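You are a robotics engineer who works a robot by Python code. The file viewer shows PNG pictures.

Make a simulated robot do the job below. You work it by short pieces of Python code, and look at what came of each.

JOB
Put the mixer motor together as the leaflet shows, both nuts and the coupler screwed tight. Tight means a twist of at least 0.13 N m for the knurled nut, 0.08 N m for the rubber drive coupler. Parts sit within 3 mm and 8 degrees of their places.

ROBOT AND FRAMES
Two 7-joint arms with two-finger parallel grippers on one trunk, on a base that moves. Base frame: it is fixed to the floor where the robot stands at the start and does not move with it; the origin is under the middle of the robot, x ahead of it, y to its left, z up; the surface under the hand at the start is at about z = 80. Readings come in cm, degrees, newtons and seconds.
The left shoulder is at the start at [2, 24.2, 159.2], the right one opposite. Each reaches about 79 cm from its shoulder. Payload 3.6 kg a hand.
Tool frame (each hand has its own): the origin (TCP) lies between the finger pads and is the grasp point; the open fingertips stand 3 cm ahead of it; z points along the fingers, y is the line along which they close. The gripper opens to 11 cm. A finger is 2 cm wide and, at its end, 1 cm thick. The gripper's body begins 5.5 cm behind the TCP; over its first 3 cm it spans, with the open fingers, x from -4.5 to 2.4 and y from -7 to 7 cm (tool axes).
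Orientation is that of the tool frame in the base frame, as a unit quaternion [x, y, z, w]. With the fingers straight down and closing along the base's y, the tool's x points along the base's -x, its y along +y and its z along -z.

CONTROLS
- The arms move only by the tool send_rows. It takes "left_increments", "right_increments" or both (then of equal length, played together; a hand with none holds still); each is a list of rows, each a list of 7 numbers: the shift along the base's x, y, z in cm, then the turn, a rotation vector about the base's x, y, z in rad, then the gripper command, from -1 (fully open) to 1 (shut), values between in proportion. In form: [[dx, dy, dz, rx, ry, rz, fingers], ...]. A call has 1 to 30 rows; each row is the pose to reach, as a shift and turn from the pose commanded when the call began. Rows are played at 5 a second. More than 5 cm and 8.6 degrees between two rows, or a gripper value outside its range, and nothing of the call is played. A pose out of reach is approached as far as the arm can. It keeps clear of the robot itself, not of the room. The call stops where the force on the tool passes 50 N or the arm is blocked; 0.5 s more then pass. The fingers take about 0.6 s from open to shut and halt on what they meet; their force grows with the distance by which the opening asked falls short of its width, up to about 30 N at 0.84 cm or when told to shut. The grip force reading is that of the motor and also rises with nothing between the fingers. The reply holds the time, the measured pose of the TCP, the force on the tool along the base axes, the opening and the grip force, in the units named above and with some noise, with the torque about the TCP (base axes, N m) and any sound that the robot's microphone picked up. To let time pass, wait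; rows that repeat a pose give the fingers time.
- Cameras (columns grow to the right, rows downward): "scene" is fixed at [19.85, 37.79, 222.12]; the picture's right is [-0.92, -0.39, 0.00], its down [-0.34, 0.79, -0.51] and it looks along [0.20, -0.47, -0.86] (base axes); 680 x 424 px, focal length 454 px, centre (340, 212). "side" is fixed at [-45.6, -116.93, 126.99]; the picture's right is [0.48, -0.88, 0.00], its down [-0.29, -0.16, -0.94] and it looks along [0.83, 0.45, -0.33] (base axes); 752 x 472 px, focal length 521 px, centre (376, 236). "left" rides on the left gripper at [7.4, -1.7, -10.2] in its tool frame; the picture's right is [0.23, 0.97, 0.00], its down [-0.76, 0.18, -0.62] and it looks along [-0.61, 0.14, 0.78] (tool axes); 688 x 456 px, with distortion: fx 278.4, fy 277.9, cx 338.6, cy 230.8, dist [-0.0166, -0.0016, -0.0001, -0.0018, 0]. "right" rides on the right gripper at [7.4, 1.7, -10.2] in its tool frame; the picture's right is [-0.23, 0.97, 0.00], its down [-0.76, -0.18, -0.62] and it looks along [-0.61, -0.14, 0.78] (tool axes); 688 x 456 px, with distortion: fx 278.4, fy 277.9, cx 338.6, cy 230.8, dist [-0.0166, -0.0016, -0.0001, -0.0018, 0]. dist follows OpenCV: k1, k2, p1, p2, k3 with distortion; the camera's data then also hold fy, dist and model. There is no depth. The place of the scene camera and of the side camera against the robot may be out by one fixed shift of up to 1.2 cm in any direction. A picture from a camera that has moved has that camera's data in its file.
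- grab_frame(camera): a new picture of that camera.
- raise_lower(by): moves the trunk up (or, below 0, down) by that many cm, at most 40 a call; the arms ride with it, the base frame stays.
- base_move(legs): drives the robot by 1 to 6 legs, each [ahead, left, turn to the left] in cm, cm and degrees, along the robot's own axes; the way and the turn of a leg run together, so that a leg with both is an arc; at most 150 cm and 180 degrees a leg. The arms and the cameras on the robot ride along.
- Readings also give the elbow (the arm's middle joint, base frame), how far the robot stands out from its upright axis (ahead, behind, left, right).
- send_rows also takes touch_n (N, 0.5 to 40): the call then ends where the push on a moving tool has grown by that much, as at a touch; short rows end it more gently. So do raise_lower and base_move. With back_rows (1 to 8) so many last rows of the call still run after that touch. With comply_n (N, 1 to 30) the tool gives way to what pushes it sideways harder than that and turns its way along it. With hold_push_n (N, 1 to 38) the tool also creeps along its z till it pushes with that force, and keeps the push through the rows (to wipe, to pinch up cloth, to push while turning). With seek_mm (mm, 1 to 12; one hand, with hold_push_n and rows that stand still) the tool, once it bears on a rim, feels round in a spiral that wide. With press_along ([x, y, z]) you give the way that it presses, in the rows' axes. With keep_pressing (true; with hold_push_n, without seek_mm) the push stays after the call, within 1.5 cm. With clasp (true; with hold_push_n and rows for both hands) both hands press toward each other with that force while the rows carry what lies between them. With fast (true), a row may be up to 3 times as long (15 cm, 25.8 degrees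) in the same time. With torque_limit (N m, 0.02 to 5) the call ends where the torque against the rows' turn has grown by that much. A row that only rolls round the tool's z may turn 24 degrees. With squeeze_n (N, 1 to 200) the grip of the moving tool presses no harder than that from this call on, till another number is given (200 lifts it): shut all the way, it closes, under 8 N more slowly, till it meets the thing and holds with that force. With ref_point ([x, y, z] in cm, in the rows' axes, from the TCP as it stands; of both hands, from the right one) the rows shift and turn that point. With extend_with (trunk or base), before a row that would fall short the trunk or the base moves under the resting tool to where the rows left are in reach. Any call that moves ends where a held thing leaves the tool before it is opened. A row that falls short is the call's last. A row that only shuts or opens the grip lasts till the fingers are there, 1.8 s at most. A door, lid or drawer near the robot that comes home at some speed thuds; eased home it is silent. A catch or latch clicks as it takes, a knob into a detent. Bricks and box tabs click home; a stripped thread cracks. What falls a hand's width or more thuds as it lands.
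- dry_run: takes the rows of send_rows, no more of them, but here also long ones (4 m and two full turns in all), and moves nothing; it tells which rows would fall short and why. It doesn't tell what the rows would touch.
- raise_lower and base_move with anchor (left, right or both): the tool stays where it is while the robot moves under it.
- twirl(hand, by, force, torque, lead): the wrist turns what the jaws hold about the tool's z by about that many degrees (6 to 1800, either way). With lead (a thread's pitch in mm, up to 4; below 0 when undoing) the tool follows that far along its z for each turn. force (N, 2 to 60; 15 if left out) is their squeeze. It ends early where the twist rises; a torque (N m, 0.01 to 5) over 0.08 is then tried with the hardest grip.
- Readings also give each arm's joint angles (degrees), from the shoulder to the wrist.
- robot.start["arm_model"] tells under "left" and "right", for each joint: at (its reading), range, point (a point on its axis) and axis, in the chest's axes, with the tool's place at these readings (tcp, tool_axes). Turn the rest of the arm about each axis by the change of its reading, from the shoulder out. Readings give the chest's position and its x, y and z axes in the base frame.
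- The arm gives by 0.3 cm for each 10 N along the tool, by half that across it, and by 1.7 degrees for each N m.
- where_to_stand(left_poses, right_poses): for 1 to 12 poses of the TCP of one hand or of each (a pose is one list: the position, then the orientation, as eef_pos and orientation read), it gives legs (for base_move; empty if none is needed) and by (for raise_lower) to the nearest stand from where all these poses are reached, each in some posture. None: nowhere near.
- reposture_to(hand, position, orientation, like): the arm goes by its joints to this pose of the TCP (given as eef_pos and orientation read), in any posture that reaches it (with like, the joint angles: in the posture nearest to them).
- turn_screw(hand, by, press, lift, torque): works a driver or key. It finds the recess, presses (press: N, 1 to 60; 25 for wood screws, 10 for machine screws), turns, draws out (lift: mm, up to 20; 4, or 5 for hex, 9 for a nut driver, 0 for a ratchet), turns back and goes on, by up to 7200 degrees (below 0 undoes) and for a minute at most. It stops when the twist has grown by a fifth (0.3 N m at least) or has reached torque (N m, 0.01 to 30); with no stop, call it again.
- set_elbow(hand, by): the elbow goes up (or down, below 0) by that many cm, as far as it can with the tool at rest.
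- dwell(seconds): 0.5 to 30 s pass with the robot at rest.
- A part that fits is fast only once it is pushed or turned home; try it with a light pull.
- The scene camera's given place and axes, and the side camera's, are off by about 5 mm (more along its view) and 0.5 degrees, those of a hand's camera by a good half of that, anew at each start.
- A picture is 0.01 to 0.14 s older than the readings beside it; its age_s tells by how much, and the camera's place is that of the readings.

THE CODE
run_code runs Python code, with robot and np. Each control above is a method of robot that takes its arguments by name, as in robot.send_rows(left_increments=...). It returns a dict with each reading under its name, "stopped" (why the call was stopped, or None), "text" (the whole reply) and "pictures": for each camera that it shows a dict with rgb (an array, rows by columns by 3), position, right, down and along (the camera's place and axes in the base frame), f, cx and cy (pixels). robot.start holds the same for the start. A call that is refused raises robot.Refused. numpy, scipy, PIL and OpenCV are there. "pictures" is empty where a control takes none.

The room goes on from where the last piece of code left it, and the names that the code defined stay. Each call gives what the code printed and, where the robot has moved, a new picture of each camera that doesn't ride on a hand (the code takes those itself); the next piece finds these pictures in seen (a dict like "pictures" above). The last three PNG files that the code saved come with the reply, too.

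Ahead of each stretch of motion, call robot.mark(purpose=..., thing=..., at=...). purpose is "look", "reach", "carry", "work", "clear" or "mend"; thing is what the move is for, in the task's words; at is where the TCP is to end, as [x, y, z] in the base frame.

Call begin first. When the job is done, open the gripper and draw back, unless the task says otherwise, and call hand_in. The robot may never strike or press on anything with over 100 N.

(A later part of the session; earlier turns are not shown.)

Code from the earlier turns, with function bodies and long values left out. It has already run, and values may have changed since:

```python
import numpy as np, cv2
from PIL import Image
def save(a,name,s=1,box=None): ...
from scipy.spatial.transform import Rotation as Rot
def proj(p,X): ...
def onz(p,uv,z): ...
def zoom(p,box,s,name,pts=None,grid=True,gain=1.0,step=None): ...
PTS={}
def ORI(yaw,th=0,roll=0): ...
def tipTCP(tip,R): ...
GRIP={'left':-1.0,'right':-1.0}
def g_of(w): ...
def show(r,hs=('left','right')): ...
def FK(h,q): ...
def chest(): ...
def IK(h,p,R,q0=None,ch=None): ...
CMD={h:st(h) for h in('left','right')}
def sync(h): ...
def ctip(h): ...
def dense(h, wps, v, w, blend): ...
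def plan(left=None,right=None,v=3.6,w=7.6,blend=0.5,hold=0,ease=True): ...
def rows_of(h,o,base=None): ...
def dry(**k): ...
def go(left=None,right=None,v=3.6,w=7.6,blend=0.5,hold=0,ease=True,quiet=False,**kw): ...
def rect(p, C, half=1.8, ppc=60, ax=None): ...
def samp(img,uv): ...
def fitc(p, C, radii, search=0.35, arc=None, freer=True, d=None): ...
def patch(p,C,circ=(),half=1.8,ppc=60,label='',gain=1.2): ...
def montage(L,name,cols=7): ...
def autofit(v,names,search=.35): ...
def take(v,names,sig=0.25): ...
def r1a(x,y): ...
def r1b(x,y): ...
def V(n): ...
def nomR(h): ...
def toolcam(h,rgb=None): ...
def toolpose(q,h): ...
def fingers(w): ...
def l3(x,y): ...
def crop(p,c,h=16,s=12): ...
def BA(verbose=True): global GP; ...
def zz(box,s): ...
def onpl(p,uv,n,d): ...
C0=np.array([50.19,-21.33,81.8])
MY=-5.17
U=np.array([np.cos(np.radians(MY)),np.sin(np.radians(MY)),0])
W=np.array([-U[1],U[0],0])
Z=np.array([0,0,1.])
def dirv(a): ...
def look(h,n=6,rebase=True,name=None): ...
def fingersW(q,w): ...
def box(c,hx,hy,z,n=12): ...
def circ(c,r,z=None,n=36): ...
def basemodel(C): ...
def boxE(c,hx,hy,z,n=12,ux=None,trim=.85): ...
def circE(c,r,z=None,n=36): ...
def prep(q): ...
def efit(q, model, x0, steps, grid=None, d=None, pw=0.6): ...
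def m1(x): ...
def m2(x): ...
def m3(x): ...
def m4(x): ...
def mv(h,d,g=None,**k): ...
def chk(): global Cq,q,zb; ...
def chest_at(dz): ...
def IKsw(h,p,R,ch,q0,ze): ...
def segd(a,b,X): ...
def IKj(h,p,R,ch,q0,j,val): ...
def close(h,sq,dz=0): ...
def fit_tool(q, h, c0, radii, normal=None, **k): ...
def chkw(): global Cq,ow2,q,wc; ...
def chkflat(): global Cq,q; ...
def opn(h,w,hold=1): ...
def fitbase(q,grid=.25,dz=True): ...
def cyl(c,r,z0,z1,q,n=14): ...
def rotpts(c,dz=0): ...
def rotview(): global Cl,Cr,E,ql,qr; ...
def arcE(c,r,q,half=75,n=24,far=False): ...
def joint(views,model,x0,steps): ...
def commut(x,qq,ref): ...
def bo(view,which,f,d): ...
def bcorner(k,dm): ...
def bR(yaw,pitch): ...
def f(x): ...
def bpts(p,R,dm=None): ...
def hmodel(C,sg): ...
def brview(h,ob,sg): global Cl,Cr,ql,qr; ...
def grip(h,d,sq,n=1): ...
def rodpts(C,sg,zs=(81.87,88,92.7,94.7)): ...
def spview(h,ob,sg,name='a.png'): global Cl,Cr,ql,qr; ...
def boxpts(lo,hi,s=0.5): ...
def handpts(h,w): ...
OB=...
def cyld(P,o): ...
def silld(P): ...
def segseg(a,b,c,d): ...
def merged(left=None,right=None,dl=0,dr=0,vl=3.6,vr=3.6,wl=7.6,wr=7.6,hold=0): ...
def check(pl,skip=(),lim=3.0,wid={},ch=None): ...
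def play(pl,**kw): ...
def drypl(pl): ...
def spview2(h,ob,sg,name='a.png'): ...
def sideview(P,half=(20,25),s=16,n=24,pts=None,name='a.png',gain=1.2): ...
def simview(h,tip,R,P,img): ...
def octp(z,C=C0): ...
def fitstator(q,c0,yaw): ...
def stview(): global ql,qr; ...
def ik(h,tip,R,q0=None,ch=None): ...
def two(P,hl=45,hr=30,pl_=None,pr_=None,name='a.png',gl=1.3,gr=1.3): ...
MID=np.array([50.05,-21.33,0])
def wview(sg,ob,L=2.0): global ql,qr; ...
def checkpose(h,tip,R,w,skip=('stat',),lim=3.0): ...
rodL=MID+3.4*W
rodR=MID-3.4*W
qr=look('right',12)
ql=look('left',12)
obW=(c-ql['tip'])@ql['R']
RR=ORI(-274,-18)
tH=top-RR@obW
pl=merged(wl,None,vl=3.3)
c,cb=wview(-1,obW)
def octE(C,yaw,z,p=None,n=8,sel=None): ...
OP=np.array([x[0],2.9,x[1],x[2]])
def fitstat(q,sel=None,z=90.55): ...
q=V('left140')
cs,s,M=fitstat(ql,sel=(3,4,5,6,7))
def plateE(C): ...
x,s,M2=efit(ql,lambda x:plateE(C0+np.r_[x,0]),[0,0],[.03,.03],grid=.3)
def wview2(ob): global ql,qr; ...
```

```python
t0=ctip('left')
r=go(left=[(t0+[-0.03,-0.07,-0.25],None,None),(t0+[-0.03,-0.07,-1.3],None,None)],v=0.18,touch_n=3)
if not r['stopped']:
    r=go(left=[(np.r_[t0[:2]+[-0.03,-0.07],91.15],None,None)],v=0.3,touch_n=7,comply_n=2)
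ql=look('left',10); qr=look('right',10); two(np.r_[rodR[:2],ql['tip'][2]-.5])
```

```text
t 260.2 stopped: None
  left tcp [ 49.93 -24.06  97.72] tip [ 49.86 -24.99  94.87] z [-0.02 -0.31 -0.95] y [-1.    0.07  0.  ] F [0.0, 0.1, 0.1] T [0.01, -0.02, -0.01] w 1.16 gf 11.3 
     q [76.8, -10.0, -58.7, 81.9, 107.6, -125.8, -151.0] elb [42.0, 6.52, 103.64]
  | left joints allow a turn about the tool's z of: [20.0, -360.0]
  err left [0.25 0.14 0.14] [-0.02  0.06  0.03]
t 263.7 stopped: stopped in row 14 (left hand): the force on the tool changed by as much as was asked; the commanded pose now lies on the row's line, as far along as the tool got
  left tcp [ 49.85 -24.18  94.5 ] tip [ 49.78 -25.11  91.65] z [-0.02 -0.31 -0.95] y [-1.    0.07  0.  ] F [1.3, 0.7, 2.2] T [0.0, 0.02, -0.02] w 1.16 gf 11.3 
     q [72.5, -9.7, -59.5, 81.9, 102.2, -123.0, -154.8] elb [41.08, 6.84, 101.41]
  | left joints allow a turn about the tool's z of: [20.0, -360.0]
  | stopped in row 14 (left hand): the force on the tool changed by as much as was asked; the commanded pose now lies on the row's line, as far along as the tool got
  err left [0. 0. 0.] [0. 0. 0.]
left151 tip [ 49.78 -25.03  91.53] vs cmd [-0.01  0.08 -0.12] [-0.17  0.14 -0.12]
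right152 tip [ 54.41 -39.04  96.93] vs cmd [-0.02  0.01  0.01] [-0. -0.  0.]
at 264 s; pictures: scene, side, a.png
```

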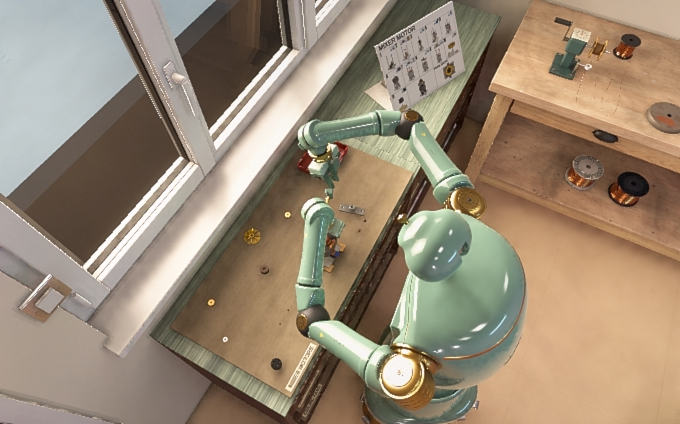

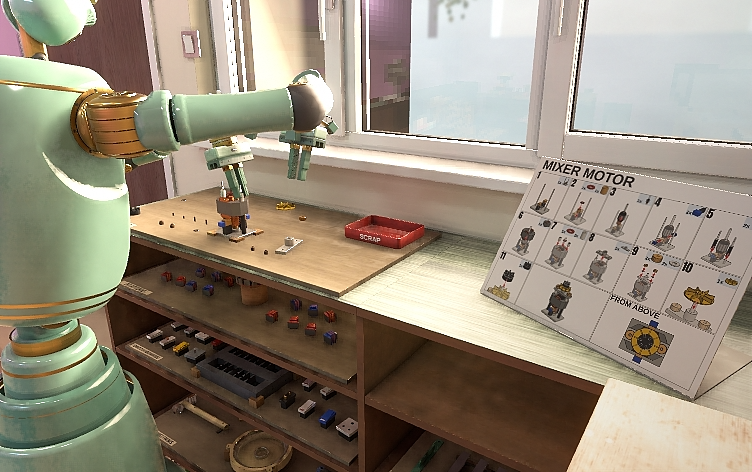

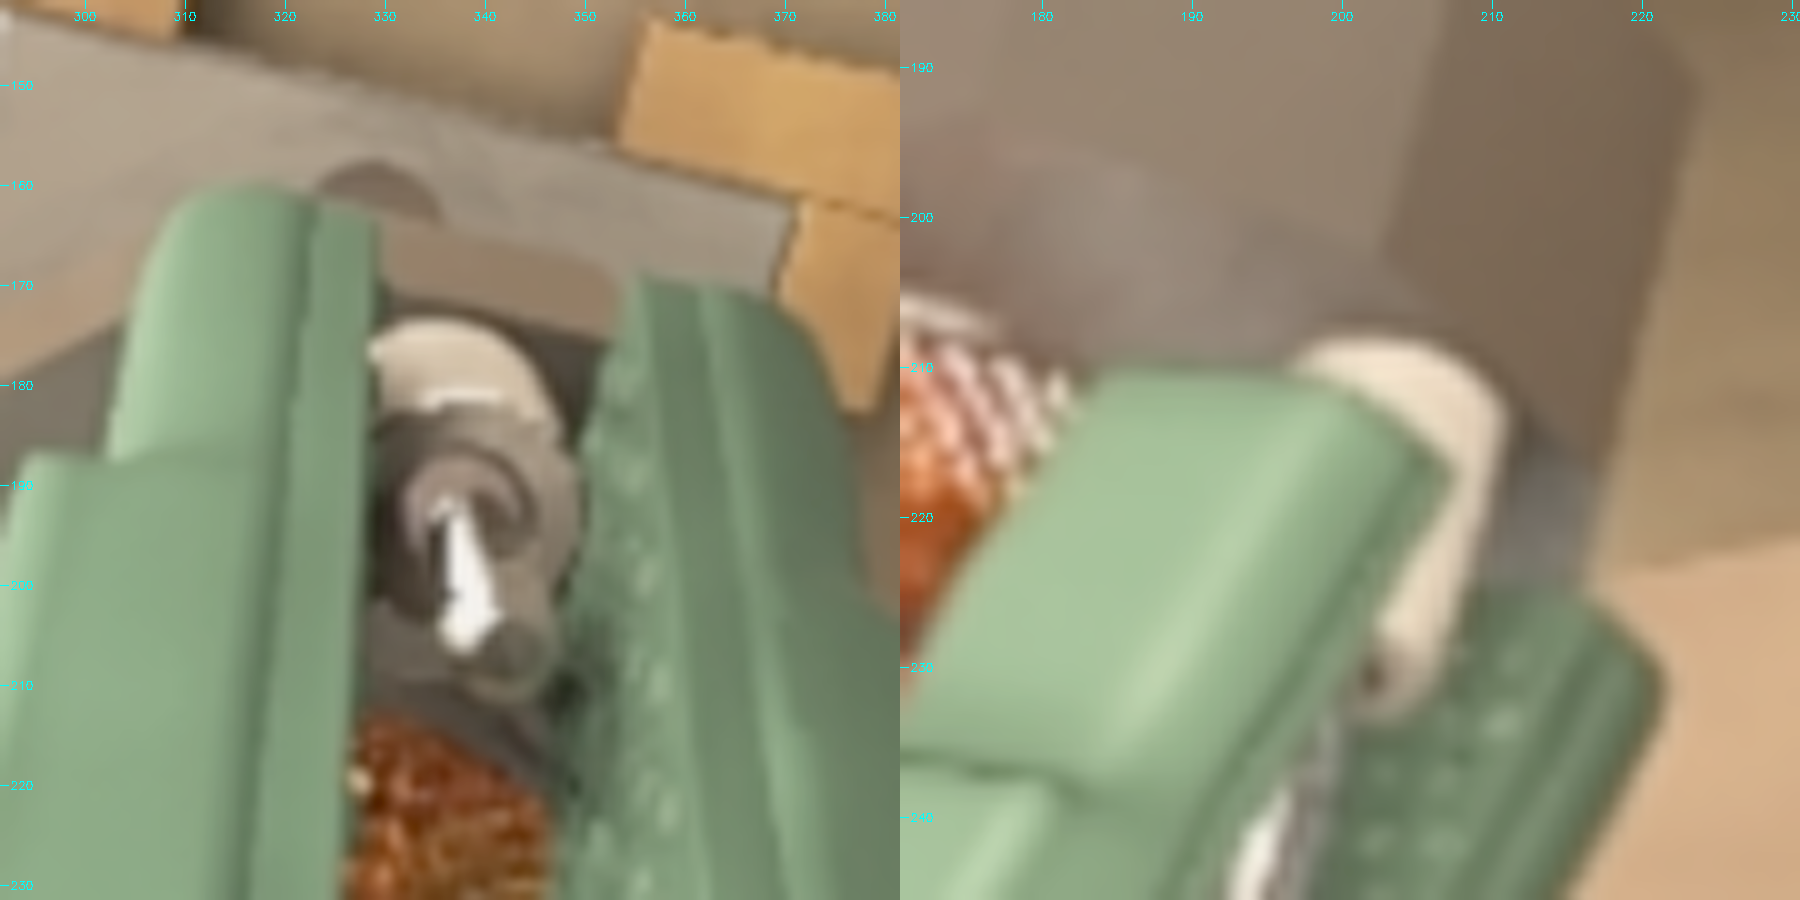

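```python
for nm in('right111','right138','right145','right93','right97'):
    q=V(nm); b,rb,s=fitc(q,np.array(PTS['boss'] if 'boss' in PTS else (48.48,-40.56,83.67),float),[0.43,1.05]); f,rf,_=fitc(q,np.array([51.83,-39.98,81.9]),[0.3]); n_,rn,_=fitc(q,np.array([45.12,-41.11,81.9]),[0.3])
    print(nm,b,rb,f,rf,n_,rn,np.degrees(np.arctan2(*(f-n_)[[1,0]])).round(1))
q=V('right111'); montage([patch(q,np.array([48.48,-40.56,81.9]),half=6,ppc=70)],'a.png')
for yaw in(99.6,189.6): print('pick',yaw,*ik('right',(48.5,-40.6,82.6),ORI(yaw,-25)))
for yaw in(174.8,264.8):
    for z in(99.3,94): print('place',yaw,z,*ik('right',(50.05,-21.3,z),ORI(yaw,-25),[80,50,-60,120,120,-100,-60 if yaw<200 else -150]))
```

```text
right111 [ 48.35 -40.57  83.67] [0.43 1.08] [ 51.72 -40.01  81.9 ] [0.3] [ 44.99 -41.13  81.9 ] [0.28] 9.5
right138 [ 48.41 -40.54  83.67] [0.43 1.08] [ 51.74 -40.    81.9 ] [0.28] [ 45.05 -41.13  81.9 ] [0.27] 9.6
right145 [ 48.41 -40.55  83.67] [0.42 1.08] [ 51.74 -40.    81.9 ] [0.28] [ 45.06 -41.12  81.9 ] [0.27] 9.5
right93 [ 48.43 -40.54  83.67] [0.4  1.09] [ 51.8  -39.99  81.9 ] [0.25] [ 45.1  -41.14  81.9 ] [0.2] 9.8
right97 [ 48.47 -40.52  83.67] [0.39 1.09] [ 51.82 -39.97  81.9 ] [0.25] [ 45.16 -41.12  81.9 ] [0.21] 9.8
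pick 99.6 [  93.   51. -105.  119.  104. -119.   13.] 0.0 [ 35. -57. 111.]
pick 189.6 [  83.   78.  -98.  133.   67.  -69. -104.] 0.0 [ 22. -64. 111.]
place 174.8 99.3 [ 103.   35.  -82.  130.  116. -125.  -38.] 0.0 [ 41. -49. 116.]
place 174.8 94 [  93.   35.  -83.  131.  106. -125.  -39.] 0.0 [ 41. -49. 111.]
place 264.8 99.3 [  83.   46.  -59.  118.  128. -106. -161.] 0.0 [ 37. -55. 109.]
place 264.8 94 [  75.   46.  -60.  119.  119. -101. -166.] 0.0 [ 36. -55. 106.]
at 264 s; pictures: a.png
```

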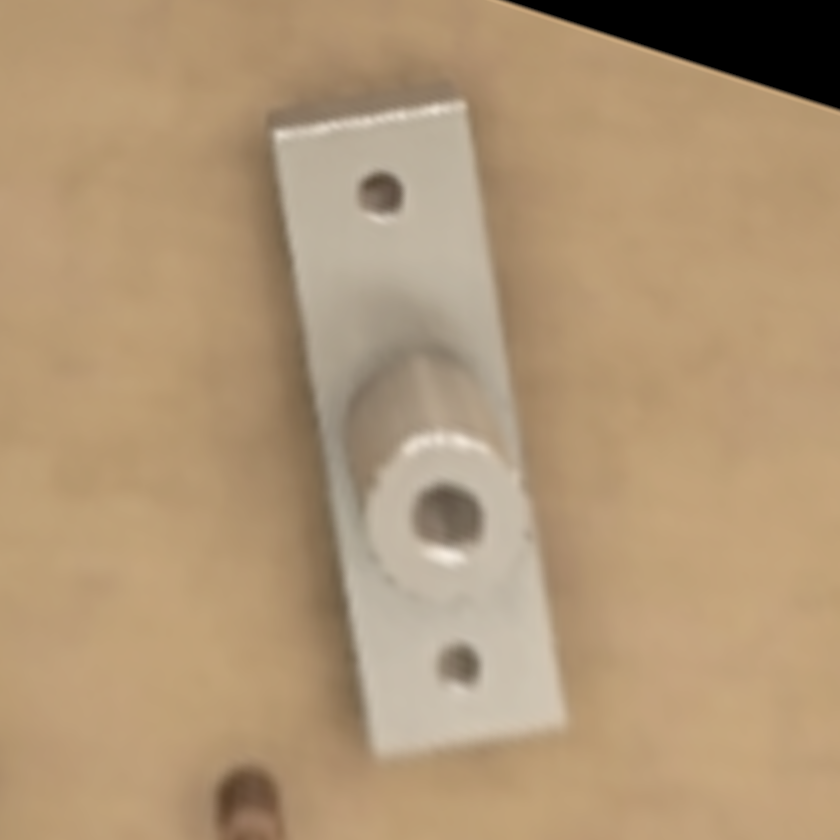

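```python
BR=np.array([48.42,-40.55,83.67]); BY=9.6
t0=ctip('left'); Rn=CMD['left'][1]
g0=GRIP['left']; GRIP['left']=g_of(2.2)
tvl=np.array([56.5,-8.3,97.]); RVl=ORI(-183,17)
wl=[(t0+[0,0,7.2],None,None),(np.array([53,-18,100.]),ORI(-250,-8),None),(tvl,RVl,g_of(2.6))]
RB=ORI(BY+90,-25); tB=BR-0.25*dirv(BY+90); tB[2]=85.2
wr=[(np.array([50.5,-41.5,91.]),ORI(125,-12),g_of(3.6)),(tB+[0,0,1.2],RB,g_of(3.7)),(tB,RB,None)]
pl=merged(wl,wr,vl=3.0,vr=3.0,dr=7); check(pl,skip=('stat','bracket')); drypl(pl)
GRIP['left']=g0
a,cp=simview('left',tvl,RVl,np.r_[octp(90.5,MID),[np.r_[r_[:2],z] for r_ in(rodL,rodR) for z in np.arange(90.5,94.8,.3)],[np.r_[MID[:2],z] for z in np.arange(92,100,.3)]],ql['rgb']); print(cp); save(a,'a.png')
```

```text
21 rows; arm axes [18.5  2. ] hands [3.2 0. ] {('left', 'finger', 'shaft'): (0.96, 0), ('left', 'finger', 'rodR'): (0.81, 0), ('left', 'finger', 'core'): (1.08, 0), ('left', 'body', 'shaft'): (2.2, 0)} end q {'left': array([ 104.,    4.,  -89.,   61.,  153., -129.,  -78.]), 'right': array([ 102.,   52., -110.,  121.,  108., -118.,   12.])}
every row is in reach
[ 66.86  -7.29 107.17]
at 264 s; pictures: scene, side, a.png
```

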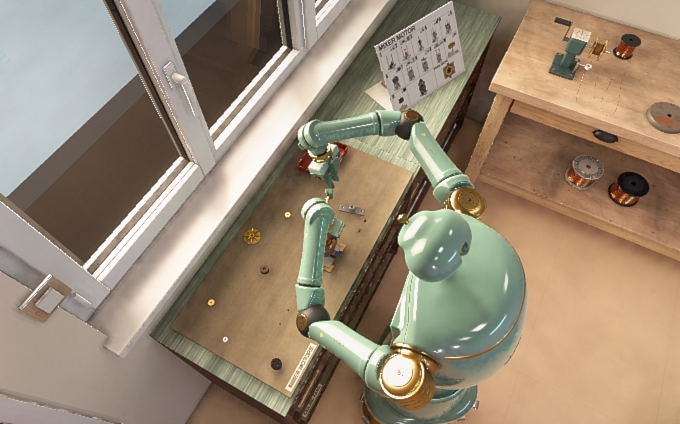

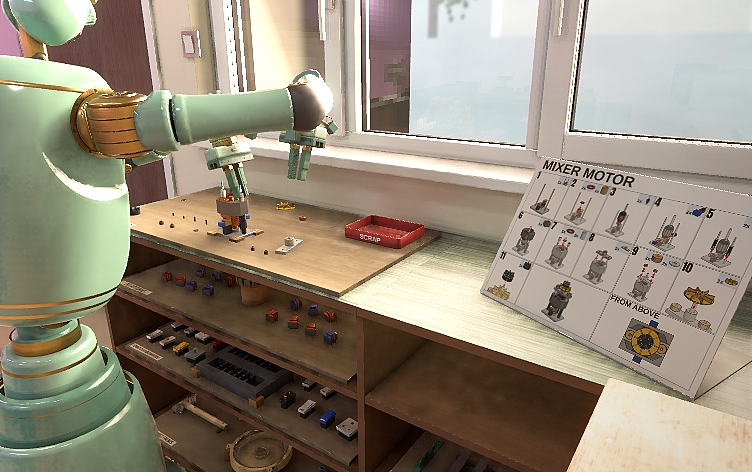

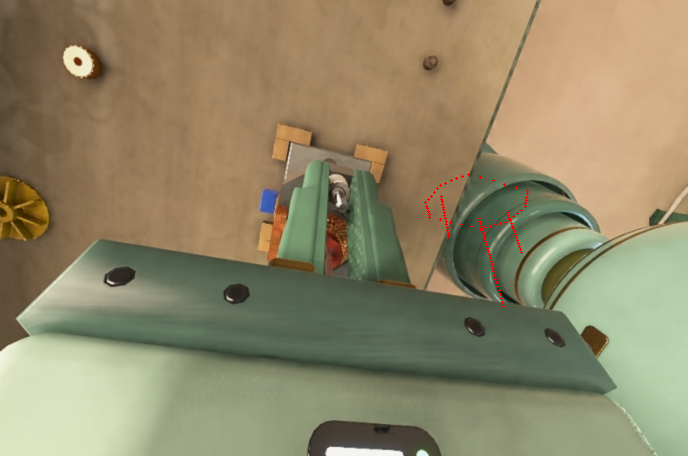

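```python
robot.mark(purpose='clear', thing='white spacer', at=list(tipTCP(tvl,RVl)))
opn('left',2.2)
pl=merged(wl,wr,vl=3.0,vr=3.0,dr=7)
robot.mark(purpose='reach', thing='top bracket', at=list(tipTCP(tB,RB)))
r=play(pl)
ql=look('left',14); qr=look('right',14)
def fitbr(q,b,yaw,search=.3):
    b,rb,s=fitc(q,b,[0.43,1.08],search=search); z=b[2]-1.77
    f,rf,s1=fitc(q,np.r_[(b+3.4*dirv(yaw))[:2],z],[0.29],search=search*.7); n_,rn,s2=fitc(q,np.r_[(b-3.4*dirv(yaw))[:2],z],[0.29],search=search*.7)
    yw=np.degrees(np.arctan2(*(f-n_)[[1,0]])); print('boss',b,rb,'holes',f,rf,n_,rn,'mid',(f+n_)/2,'d',np.linalg.norm(f-n_).round(2),'yaw',yw.round(2),np.round([s,s1,s2],1))
    return b,f,n_,patch(q,np.r_[b[:2],z],[(f,rf),(n_,rn)],half=5,ppc=70)
b,f,n_,a=fitbr(qr,BR,BY); print((b-qr['tip'])@qr['R'])
montage([a,zoom(ql,(410,160,550,300),5,None,gain=1.3)],'a.png'); save(qr['rgb'],'b.png',2)
```

```text
t 269.0 stopped: None
  left tcp [ 57.39  -8.67 100.03] tip [56.52 -8.63 97.16] z [-0.29  0.01 -0.96] y [-0.05 -1.    0.  ] F [-0.2, 0.5, 0.2] T [0.01, -0.01, -0.01] w 2.52 gf 0.0 
     q [104.8, 3.9, -89.2, 61.1, 153.1, -128.6, -77.9] elb [44.94, 13.77, 116.66]
  right tcp [ 48.15 -39.59  87.73] tip [ 48.37 -40.84  85.01] z [ 0.07 -0.42 -0.91] y [-0.99 -0.17 -0.  ] F [0.0, -0.2, 0.0] T [0.02, 0.02, 0.01] w 3.72 gf 0.1 
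     q [100.9, 52.0, -109.1, 121.4, 107.8, -118.0, 11.9] elb [35.15, -56.84, 113.64]
  | left joints allow a turn about the tool's z of: [120.0, -260.0]
  | right joints allow a turn about the tool's z of: [160.0, -190.0]
  err left [ 0.01 -0.32  0.16] [-0.12 -0.2  -0.11]
  err right [-0.1  -0.04 -0.19] [ 0.01 -0.07  0.22]
left153 tip [56.54 -8.59 97.2 ] vs cmd [ 0.04 -0.29  0.2 ] [-0.02 -0.28 -0.03]
right154 tip [ 48.41 -40.79  85.13] vs cmd [-0.06  0.01 -0.07] [-0.   -0.12  0.37]
boss [ 48.45 -40.46  83.67] [0.43 1.1 ] holes [ 51.96 -40.04  81.9 ] [0.29] [ 44.97 -41.18  81.9 ] [0.15] mid [ 48.46 -40.61  81.9 ] d 7.08 yaw 9.22 [11.2  5.3 13.2]
[-0.9  -0.1   1.19]
at 269 s; pictures: scene, side, a.png, b.png
```

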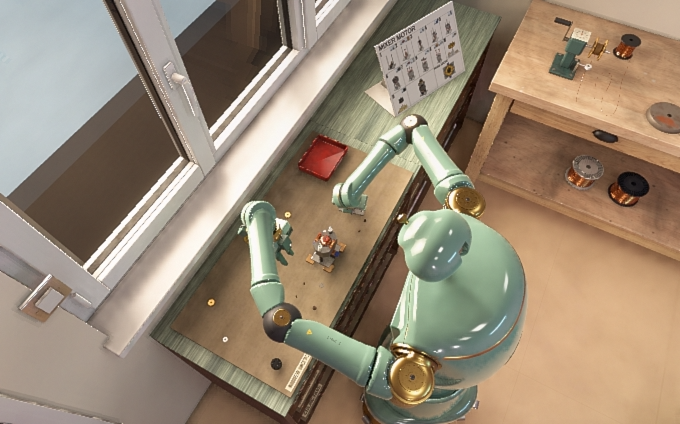

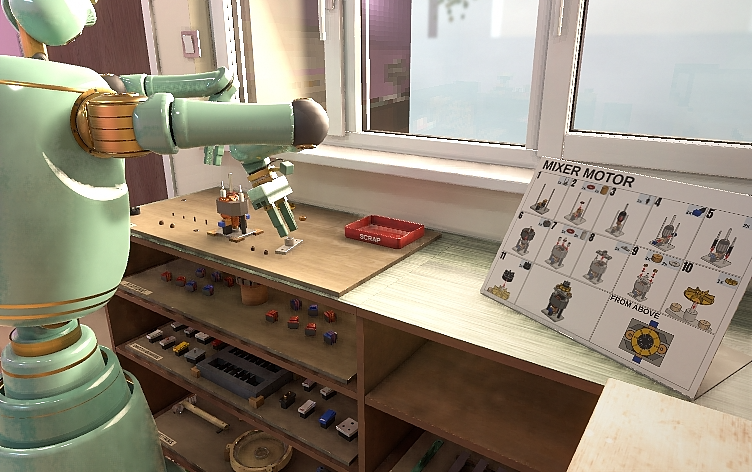

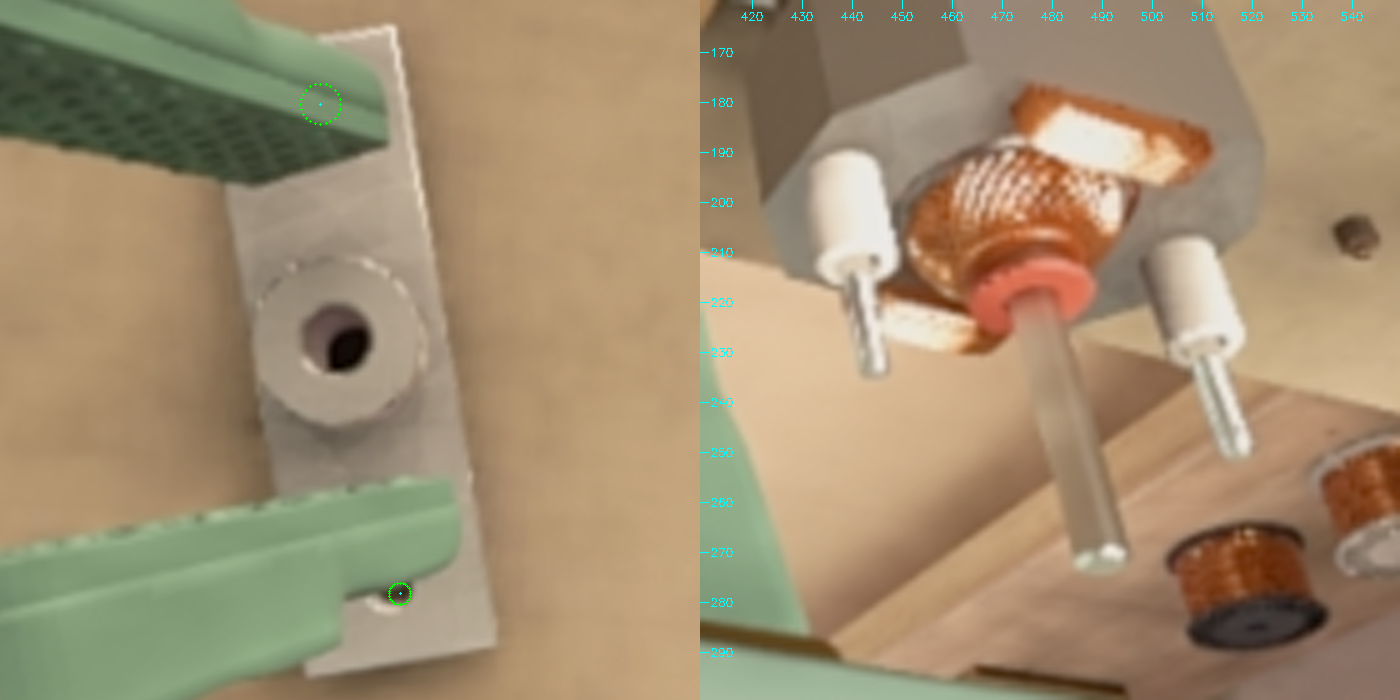

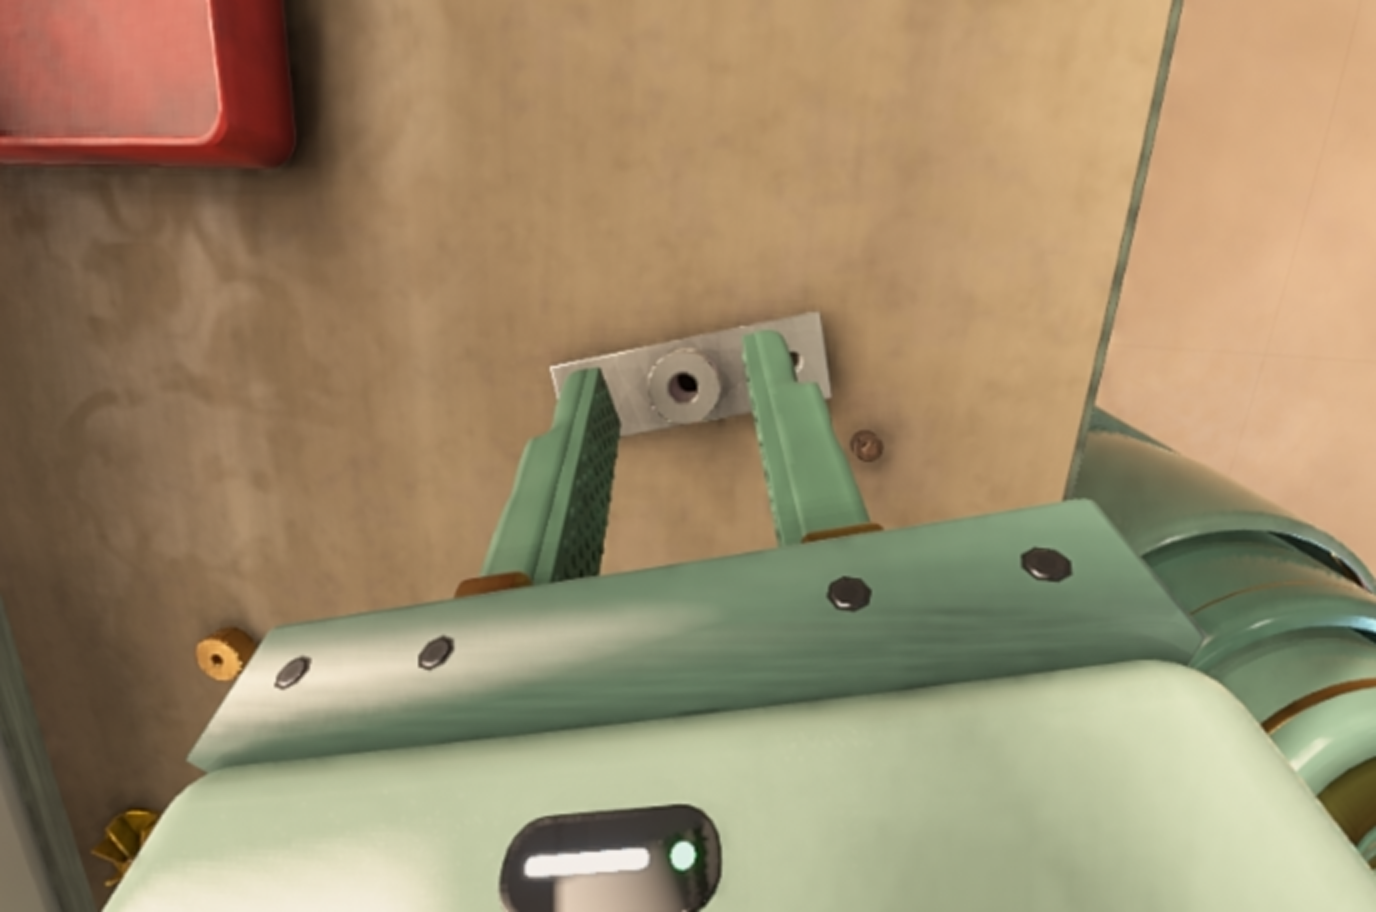

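```python
tg=b-0.28*dirv(BY+90); tg[2]=82.78
d=tg-ctip('right'); d[:2]*=0.8
r=grip('right',d,25,4)
qr=look('right',14)
b,f,n_,a=fitbr(qr,b,BY); obB=(b-qr['tip'])@qr['R']; axB=((f-n_)/np.linalg.norm(f-n_))@qr['R']; upB=Z@qr['R']; print(obB,axB,upB)
montage([a],'a.png'); qrBr=qr
```

```text
t 271.1 stopped: None
  right tcp [ 48.47 -39.38  85.33] tip [ 48.68 -40.63  82.61] z [ 0.07 -0.42 -0.91] y [-0.98 -0.17  0.  ] F [0.1, -1.2, 1.7] T [-0.05, -0.02, 0.04] w 2.12 gf 22.1 
     q [97.3, 50.9, -109.2, 119.2, 103.7, -115.6, 10.8] elb [35.34, -56.32, 112.15]
  | right joints allow a turn about the tool's z of: [160.0, -190.0]
right155 tip [ 48.72 -40.73  82.73] vs cmd [ 0.24  0.02 -0.05] [0.04 0.14 0.17]
boss [ 48.71 -40.5   83.67] [0.43 1.08] holes [ 52.05 -39.95  81.9 ] [0.29] [ 45.39 -41.08  81.9 ] [0.26] mid [ 48.72 -40.52  81.9 ] d 6.76 yaw 9.67 [11.  17.1 17.5]
[ 0.19 -0.03 -0.95] [ 0. -1.  0.] [ 0.42  0.   -0.91]
at 271 s; pictures: scene, side, a.png
```

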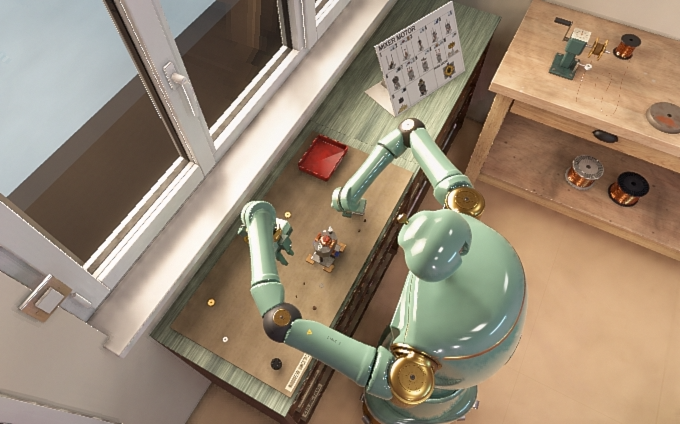

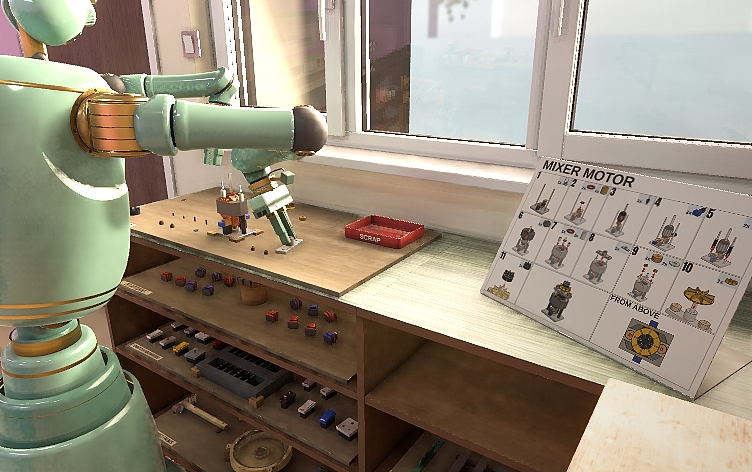

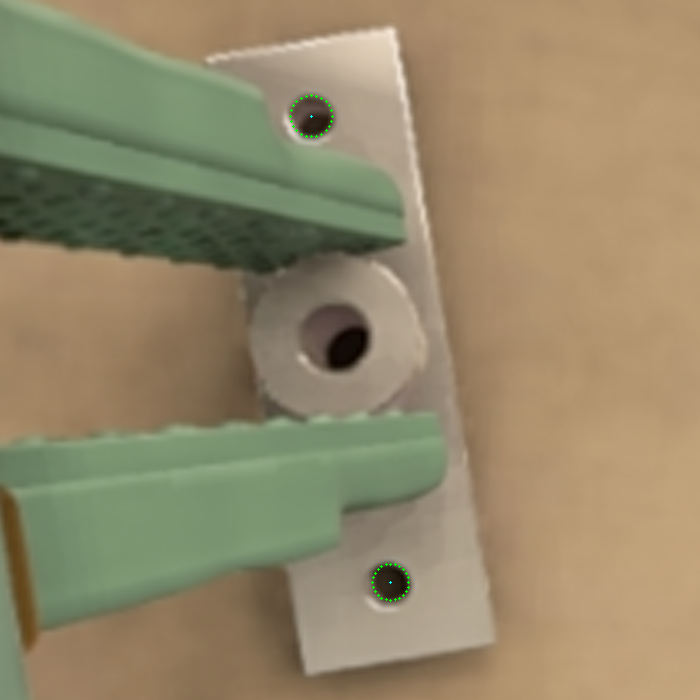

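```python
RBm=ORI(MY+180-0.05,-25)
tH=np.r_[MID[:2],98.1+2.59]-RBm@obB; print(tH)
t0=ctip('right')
wr=[(t0+[0,0,4],None,None),(np.array([50,-37,96.]),ORI(135,-25),None),(tH+[0,-6,0.9],ORI(168,-25),None),(tH,RBm,None)]
pl=merged(None,wr,vr=3.2); check(pl,skip=('stat','bracket'),wid={'right':2.1}); drypl(pl)
for i,(p,R,g) in enumerate(pl['right']):
    b_=p+3*R[:,2]+R@obB-2.59*Z; P=b_+np.linspace(-4.5,4.5,19)[:,None]*(R@axB); print(i,b_.round(1),[round(float(cyld(P,OB[k])),1) for k in('shaft','rodR')],end=' | ')
```

```text
[ 50.28 -21.38  99.75]
15 rows; arm axes [17.8 14. ] hands [ 5.8 14. ] {('right', 'finger', 'shaft'): (1.86, 13)} end q {'right': array([ 108.,   35.,  -86.,  130.,  115., -119.,  -41.])}
every row is in reach
0 [ 48.7 -40.5  81.8] [18.3, 15.1] | 1 [ 48.7 -40.4  84. ] [18.2, 15.0] | 2 [ 48.9 -40.   86.3] [17.4, 14.3] | 3 [ 49.1 -39.3  88.2] [16.2, 13.1] | 4 [ 49.3 -38.5  90.1] [15.0, 11.9] | 5 [ 49.6 -37.8  91.9] [13.8, 10.8] | 6 [ 49.8 -36.9  93.7] [12.5, 9.5] | 7 [ 49.9 -35.4  95. ] [10.5, 7.6] | 8 [ 49.9 -33.3  96. ] [8.2, 5.4] | 9 [ 50.  -31.3  97. ] [5.8, 3.8] | 10 [ 50.  -29.3  98. ] [3.6, 3.5] | 11 [ 50.  -27.   98.7] [1.7, 3.9] | 12 [ 50.1 -24.2  98.5] [0.9, 3.7] | 13 [ 50.1 -22.1  98.2] [0.6, 3.4] | 14 [ 50.  -21.3  98.1] [0.5, 3.2] |
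at 271 s; pictures: scene, side
```

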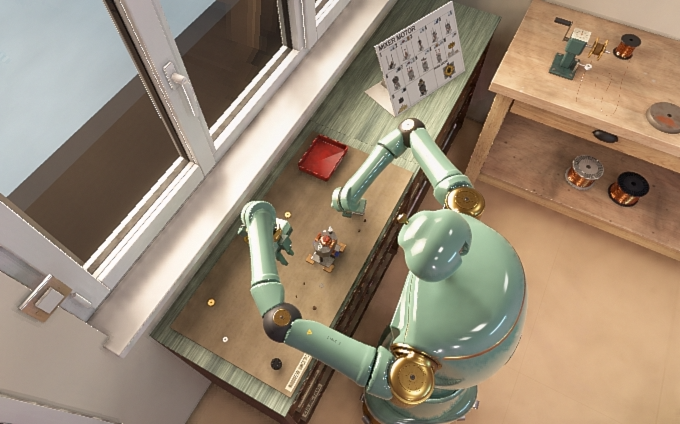

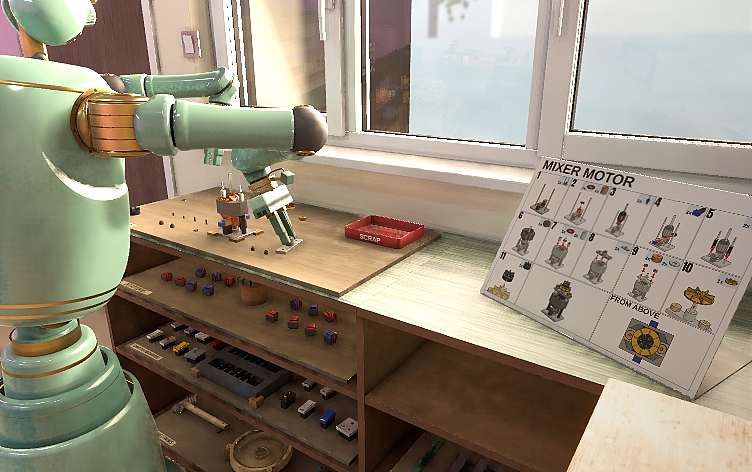

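```python
tH=tH+0.15*Z
wr=[(t0+[0,0,4],None,None),(np.array([50,-37,96.5]),ORI(135,-25),None),(tH+[0,-6,1.4],ORI(168,-25),None),(tH,RBm,None)]
pl=merged(None,wr,vr=3.2)
robot.mark(purpose='carry', thing='top bracket', at=list(tipTCP(tH,RBm)))
r=play(pl); del OB['bracket']
qlRef=ql
def brk():
    global ql,qr
    ql=look('left',14); qr=look('right',14)
    bp=qr['tip']+qr['R']@obB; print('pred',bp,'up',qr['R']@upB)
    b,f,n_,a=fitbr(qr,bp,MY+90,search=.12)
    cs,s,M=fitstat(qr); print('stator',cs,s,'boss-stator',b-cs)
    z0=zoom(qr,(240,130,440,250),5,None,gain=1.3,pts=proj(qr,np.r_[M[:,:3],circ(cs+3.4*W,.14,94.75,8)[:,:3],circ(cs-3.4*W,.14,94.75,8)[:,:3],circ(cs,.28,97.45,12)[:,:3]]))
    z1=zoom(ql,(410,190,560,310),5,None,gain=1.3)
    Image.fromarray(np.concatenate([z0,z1],1)).save('a.png'); return b,f,n_,cs
b,f,n_,cs=brk()
```

```text
t 274.6 stopped: None
  right tcp [ 48.79 -21.16 102.39] tip [ 50.06 -21.26  99.67] z [ 0.42 -0.03 -0.91] y [-0.09 -1.   -0.  ] F [0.4, -0.3, -0.6] T [-0.01, 0.03, -0.03] w 2.12 gf 22.6 
     q [108.7, 35.1, -86.9, 130.0, 114.9, -117.8, -41.4] elb [40.6, -49.51, 118.22]
  | right joints allow a turn about the tool's z of: [230.0, -150.0]
  err right [-0.22  0.11 -0.23] [ 0.19 -0.1   0.1 ]
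left156 tip [56.55 -8.59 97.2 ] vs cmd [0.01 0.   0.  ] [-0.02 -0.19 -0.03]
right157 tip [ 49.95 -21.35  99.75] vs cmd [-0.32  0.03 -0.15] [ 0.22 -0.05 -0.05]
pred [ 49.73 -21.3  100.69] up [-0.   -0.01  1.  ]
boss [ 49.75 -21.32 100.69] [0.45 1.08] holes [ 50.09 -17.94  98.92] [0.29] [ 49.41 -24.68  98.92] [0.31] mid [ 49.75 -21.31  98.92] d 6.78 yaw 84.28 [11.  10.1 12.6]
stator [ 50.04 -21.41  90.55] 6.19298791885376 boss-stator [-0.29  0.09 10.14]
at 275 s; pictures: scene, side, a.png
```

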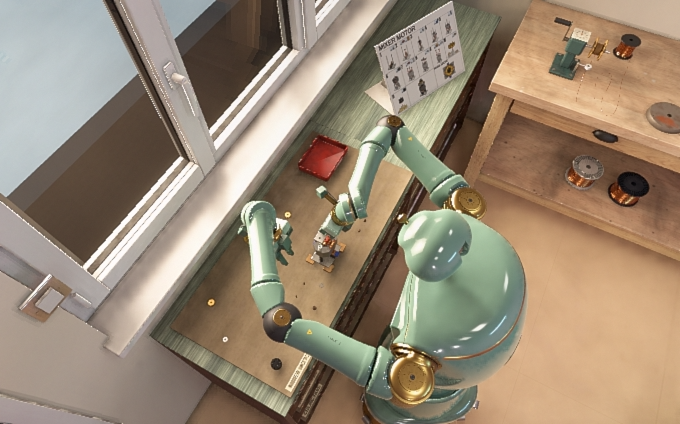

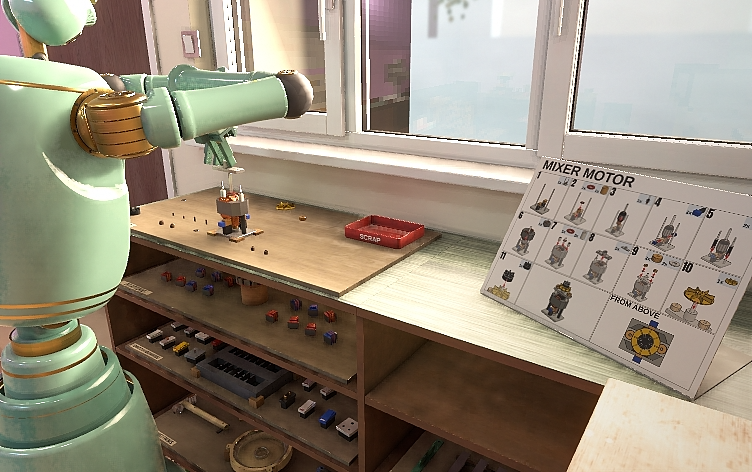

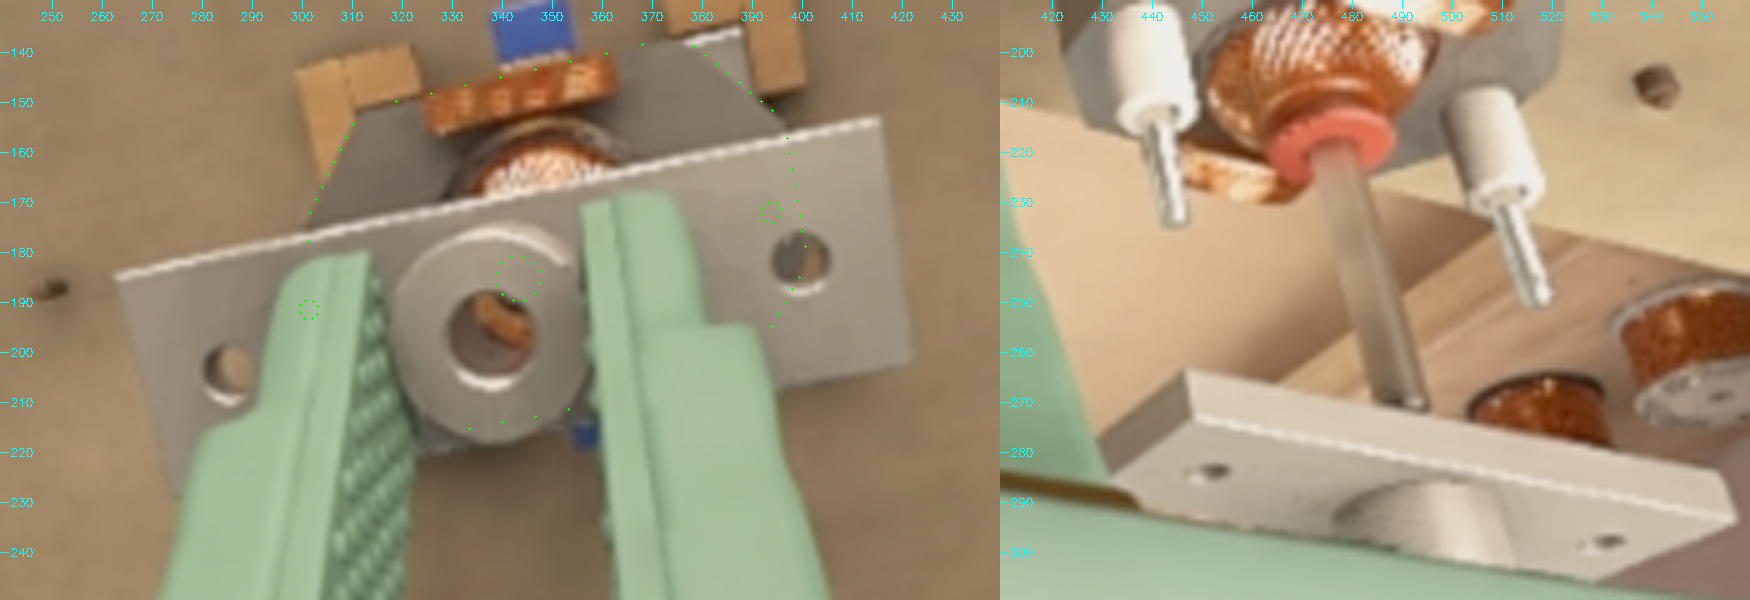

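```python
Rn=Rot.from_euler('z',0.5,degrees=True).as_matrix()@CMD['right'][1]
r=go(right=[(ctip('right')+[0.19,-0.07,-0.35],Rn,None)],v=0.2)
b,f,n_,cs=brk()
zoom(qr,(315,175,360,220),18,'b.png',gain=1.3,pts=proj(qr,np.r_[circ(cs,.28,97.45,12)[:,:3],circ(b,.42,b[2]-2.59,16)[:,:3]]));
```

```text
t 275.9 stopped: None
  right tcp [ 49.12 -21.18 102.42] tip [ 50.38 -21.27  99.7 ] z [ 0.42 -0.03 -0.91] y [-0.08 -1.   -0.  ] F [-0.3, -0.3, -0.8] T [0.04, -0.01, -0.01] w 2.12 gf 22.3 
     q [108.2, 35.4, -86.6, 129.7, 114.4, -117.6, -42.7] elb [40.48, -49.6, 117.83]
  | right joints allow a turn about the tool's z of: [230.0, -150.0]
  err right [0.24 0.14 0.3 ] [0.15 0.16 0.09]
left158 tip [56.55 -8.59 97.2 ] vs cmd [ 0.01  0.01 -0.01] [-0.02 -0.12 -0.  ]
right159 tip [ 50.23 -21.39  99.72] vs cmd [0.09 0.03 0.32] [0.17 0.05 0.02]
pred [ 50.01 -21.35 100.66] up [-0.   -0.01  1.  ]
boss [ 50.02 -21.38 100.66] [0.45 1.09] holes [ 50.33 -17.98  98.89] [0.29] [ 49.7  -24.77  98.89] [0.28] mid [ 50.01 -21.38  98.89] d 6.82 yaw 84.67 [11.2 10.5 12. ]
stator [ 50.06 -21.35  90.55] 6.978338718414307 boss-stator [-0.04 -0.04 10.11]
at 276 s; pictures: scene, side, a.png, b.png
```

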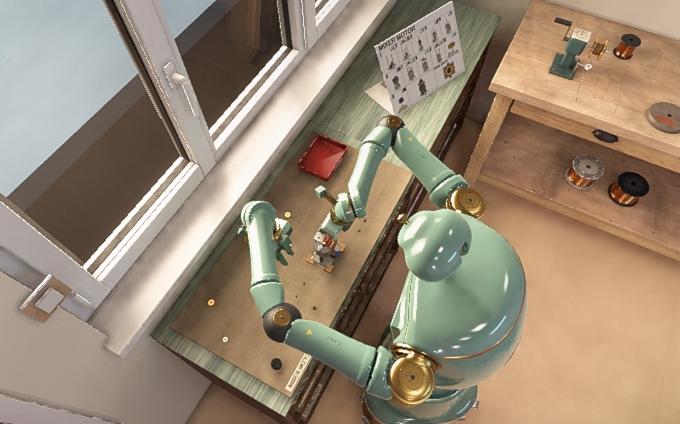

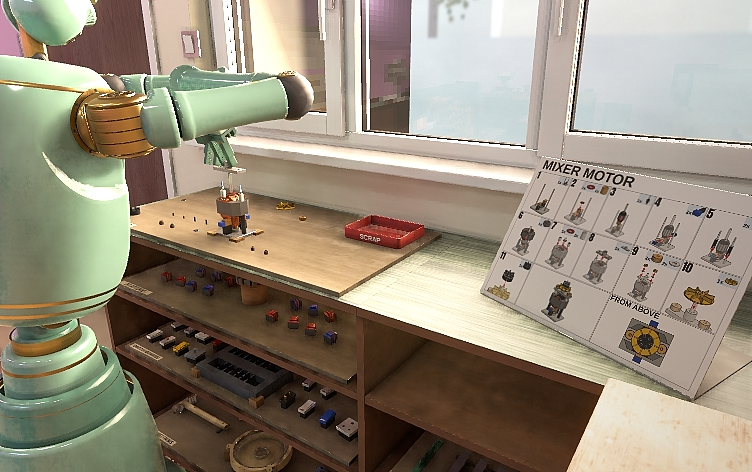

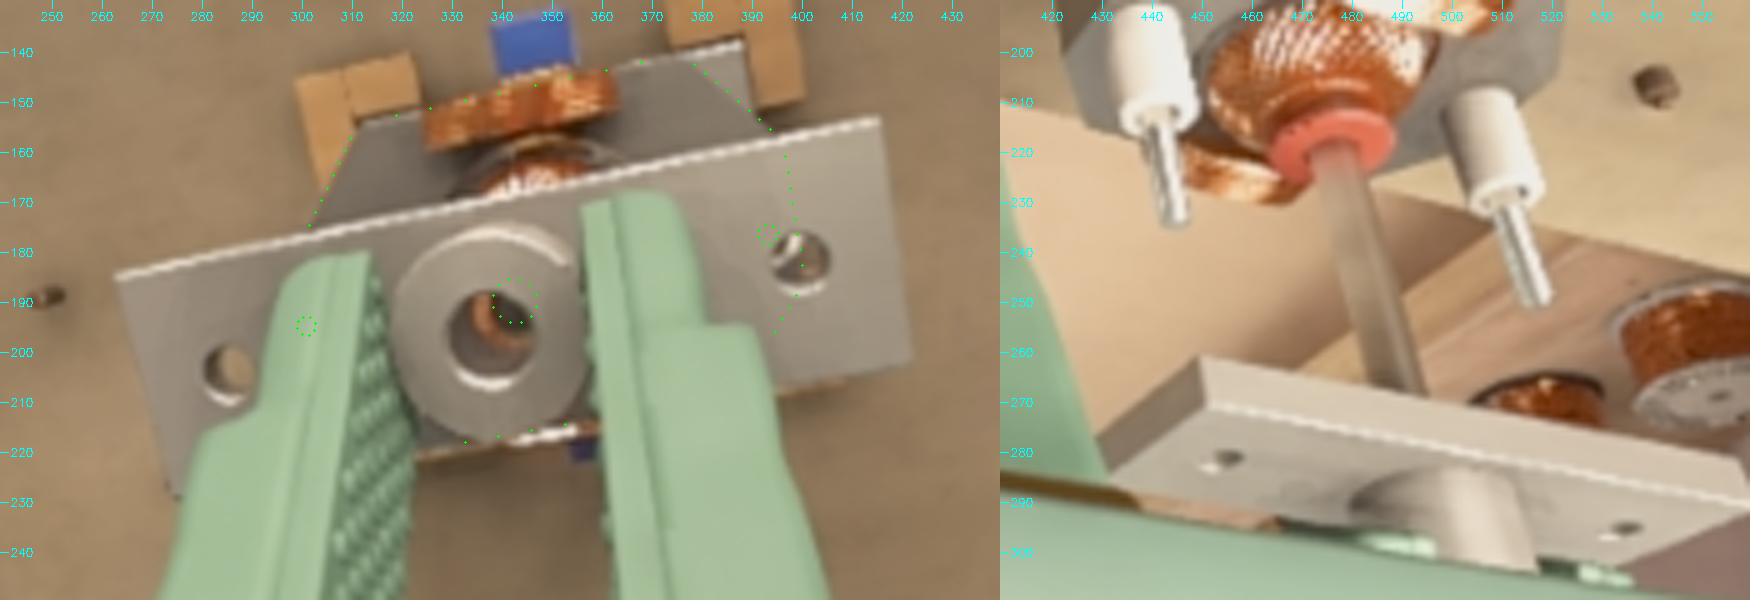

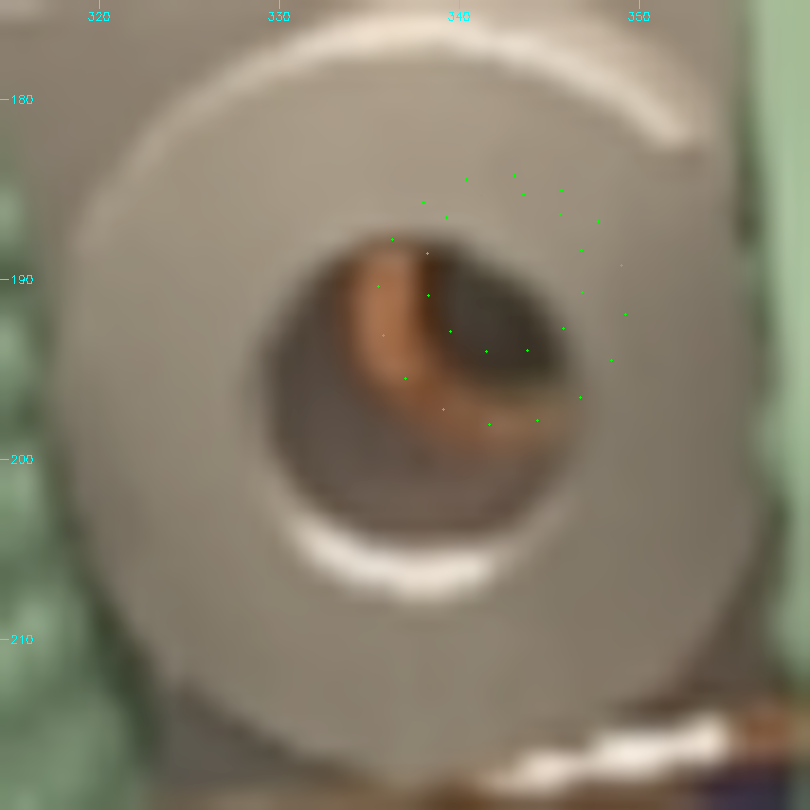

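```python
print(qlRef['position'],ql['position'])
zoom(qlRef,(430,220,530,285),14,'a.png',gain=1.2,pts=proj(qlRef,np.r_[circ(MID,.28,97.45,8),circ(rodL,.14,94.75,6),circ(rodR,.14,94.75,6)][:,:3]))
zoom(ql,(440,255,560,310),12,'b.png',gain=1.2)
pL=onz(ql,[444.6,233.3],94.75); pR=onz(ql,[517.2,249.3],94.75); print(pL,pR,np.linalg.norm(pL-pR),(pL+pR)/2)
print('shaft',onz(ql,[489.6,271.2],97.45))
for z in(98.7,98.8,98.9,99.0):
    hL=onz(ql,[455.3,281.3],z); hR=onz(ql,[535,295.3],z); print(z,hL,hR,np.linalg.norm(hL-hR).round(2),(hL+hR)/2)
```

```text
[ 66.84  -7.59 107.43] [ 66.86  -7.58 107.42]
[ 50.61 -17.79  94.75] [ 49.99 -24.47  94.75] 6.7024602706131295 [ 50.3  -21.13  94.75]
shaft [ 50.4  -21.01  97.45]
98.7 [ 50.47 -18.03  98.7 ] [ 49.95 -24.67  98.7 ] 6.66 [ 50.21 -21.35  98.7 ]
98.8 [ 50.66 -17.91  98.8 ] [ 50.14 -24.48  98.8 ] 6.59 [ 50.4  -21.19  98.8 ]
98.9 [ 50.84 -17.79  98.9 ] [ 50.34 -24.28  98.9 ] 6.51 [ 50.59 -21.03  98.9 ]
99.0 [ 51.03 -17.67  99.  ] [ 50.53 -24.08  99.  ] 6.43 [ 50.78 -20.88  99.  ]
at 276 s; pictures: a.png, b.png
```

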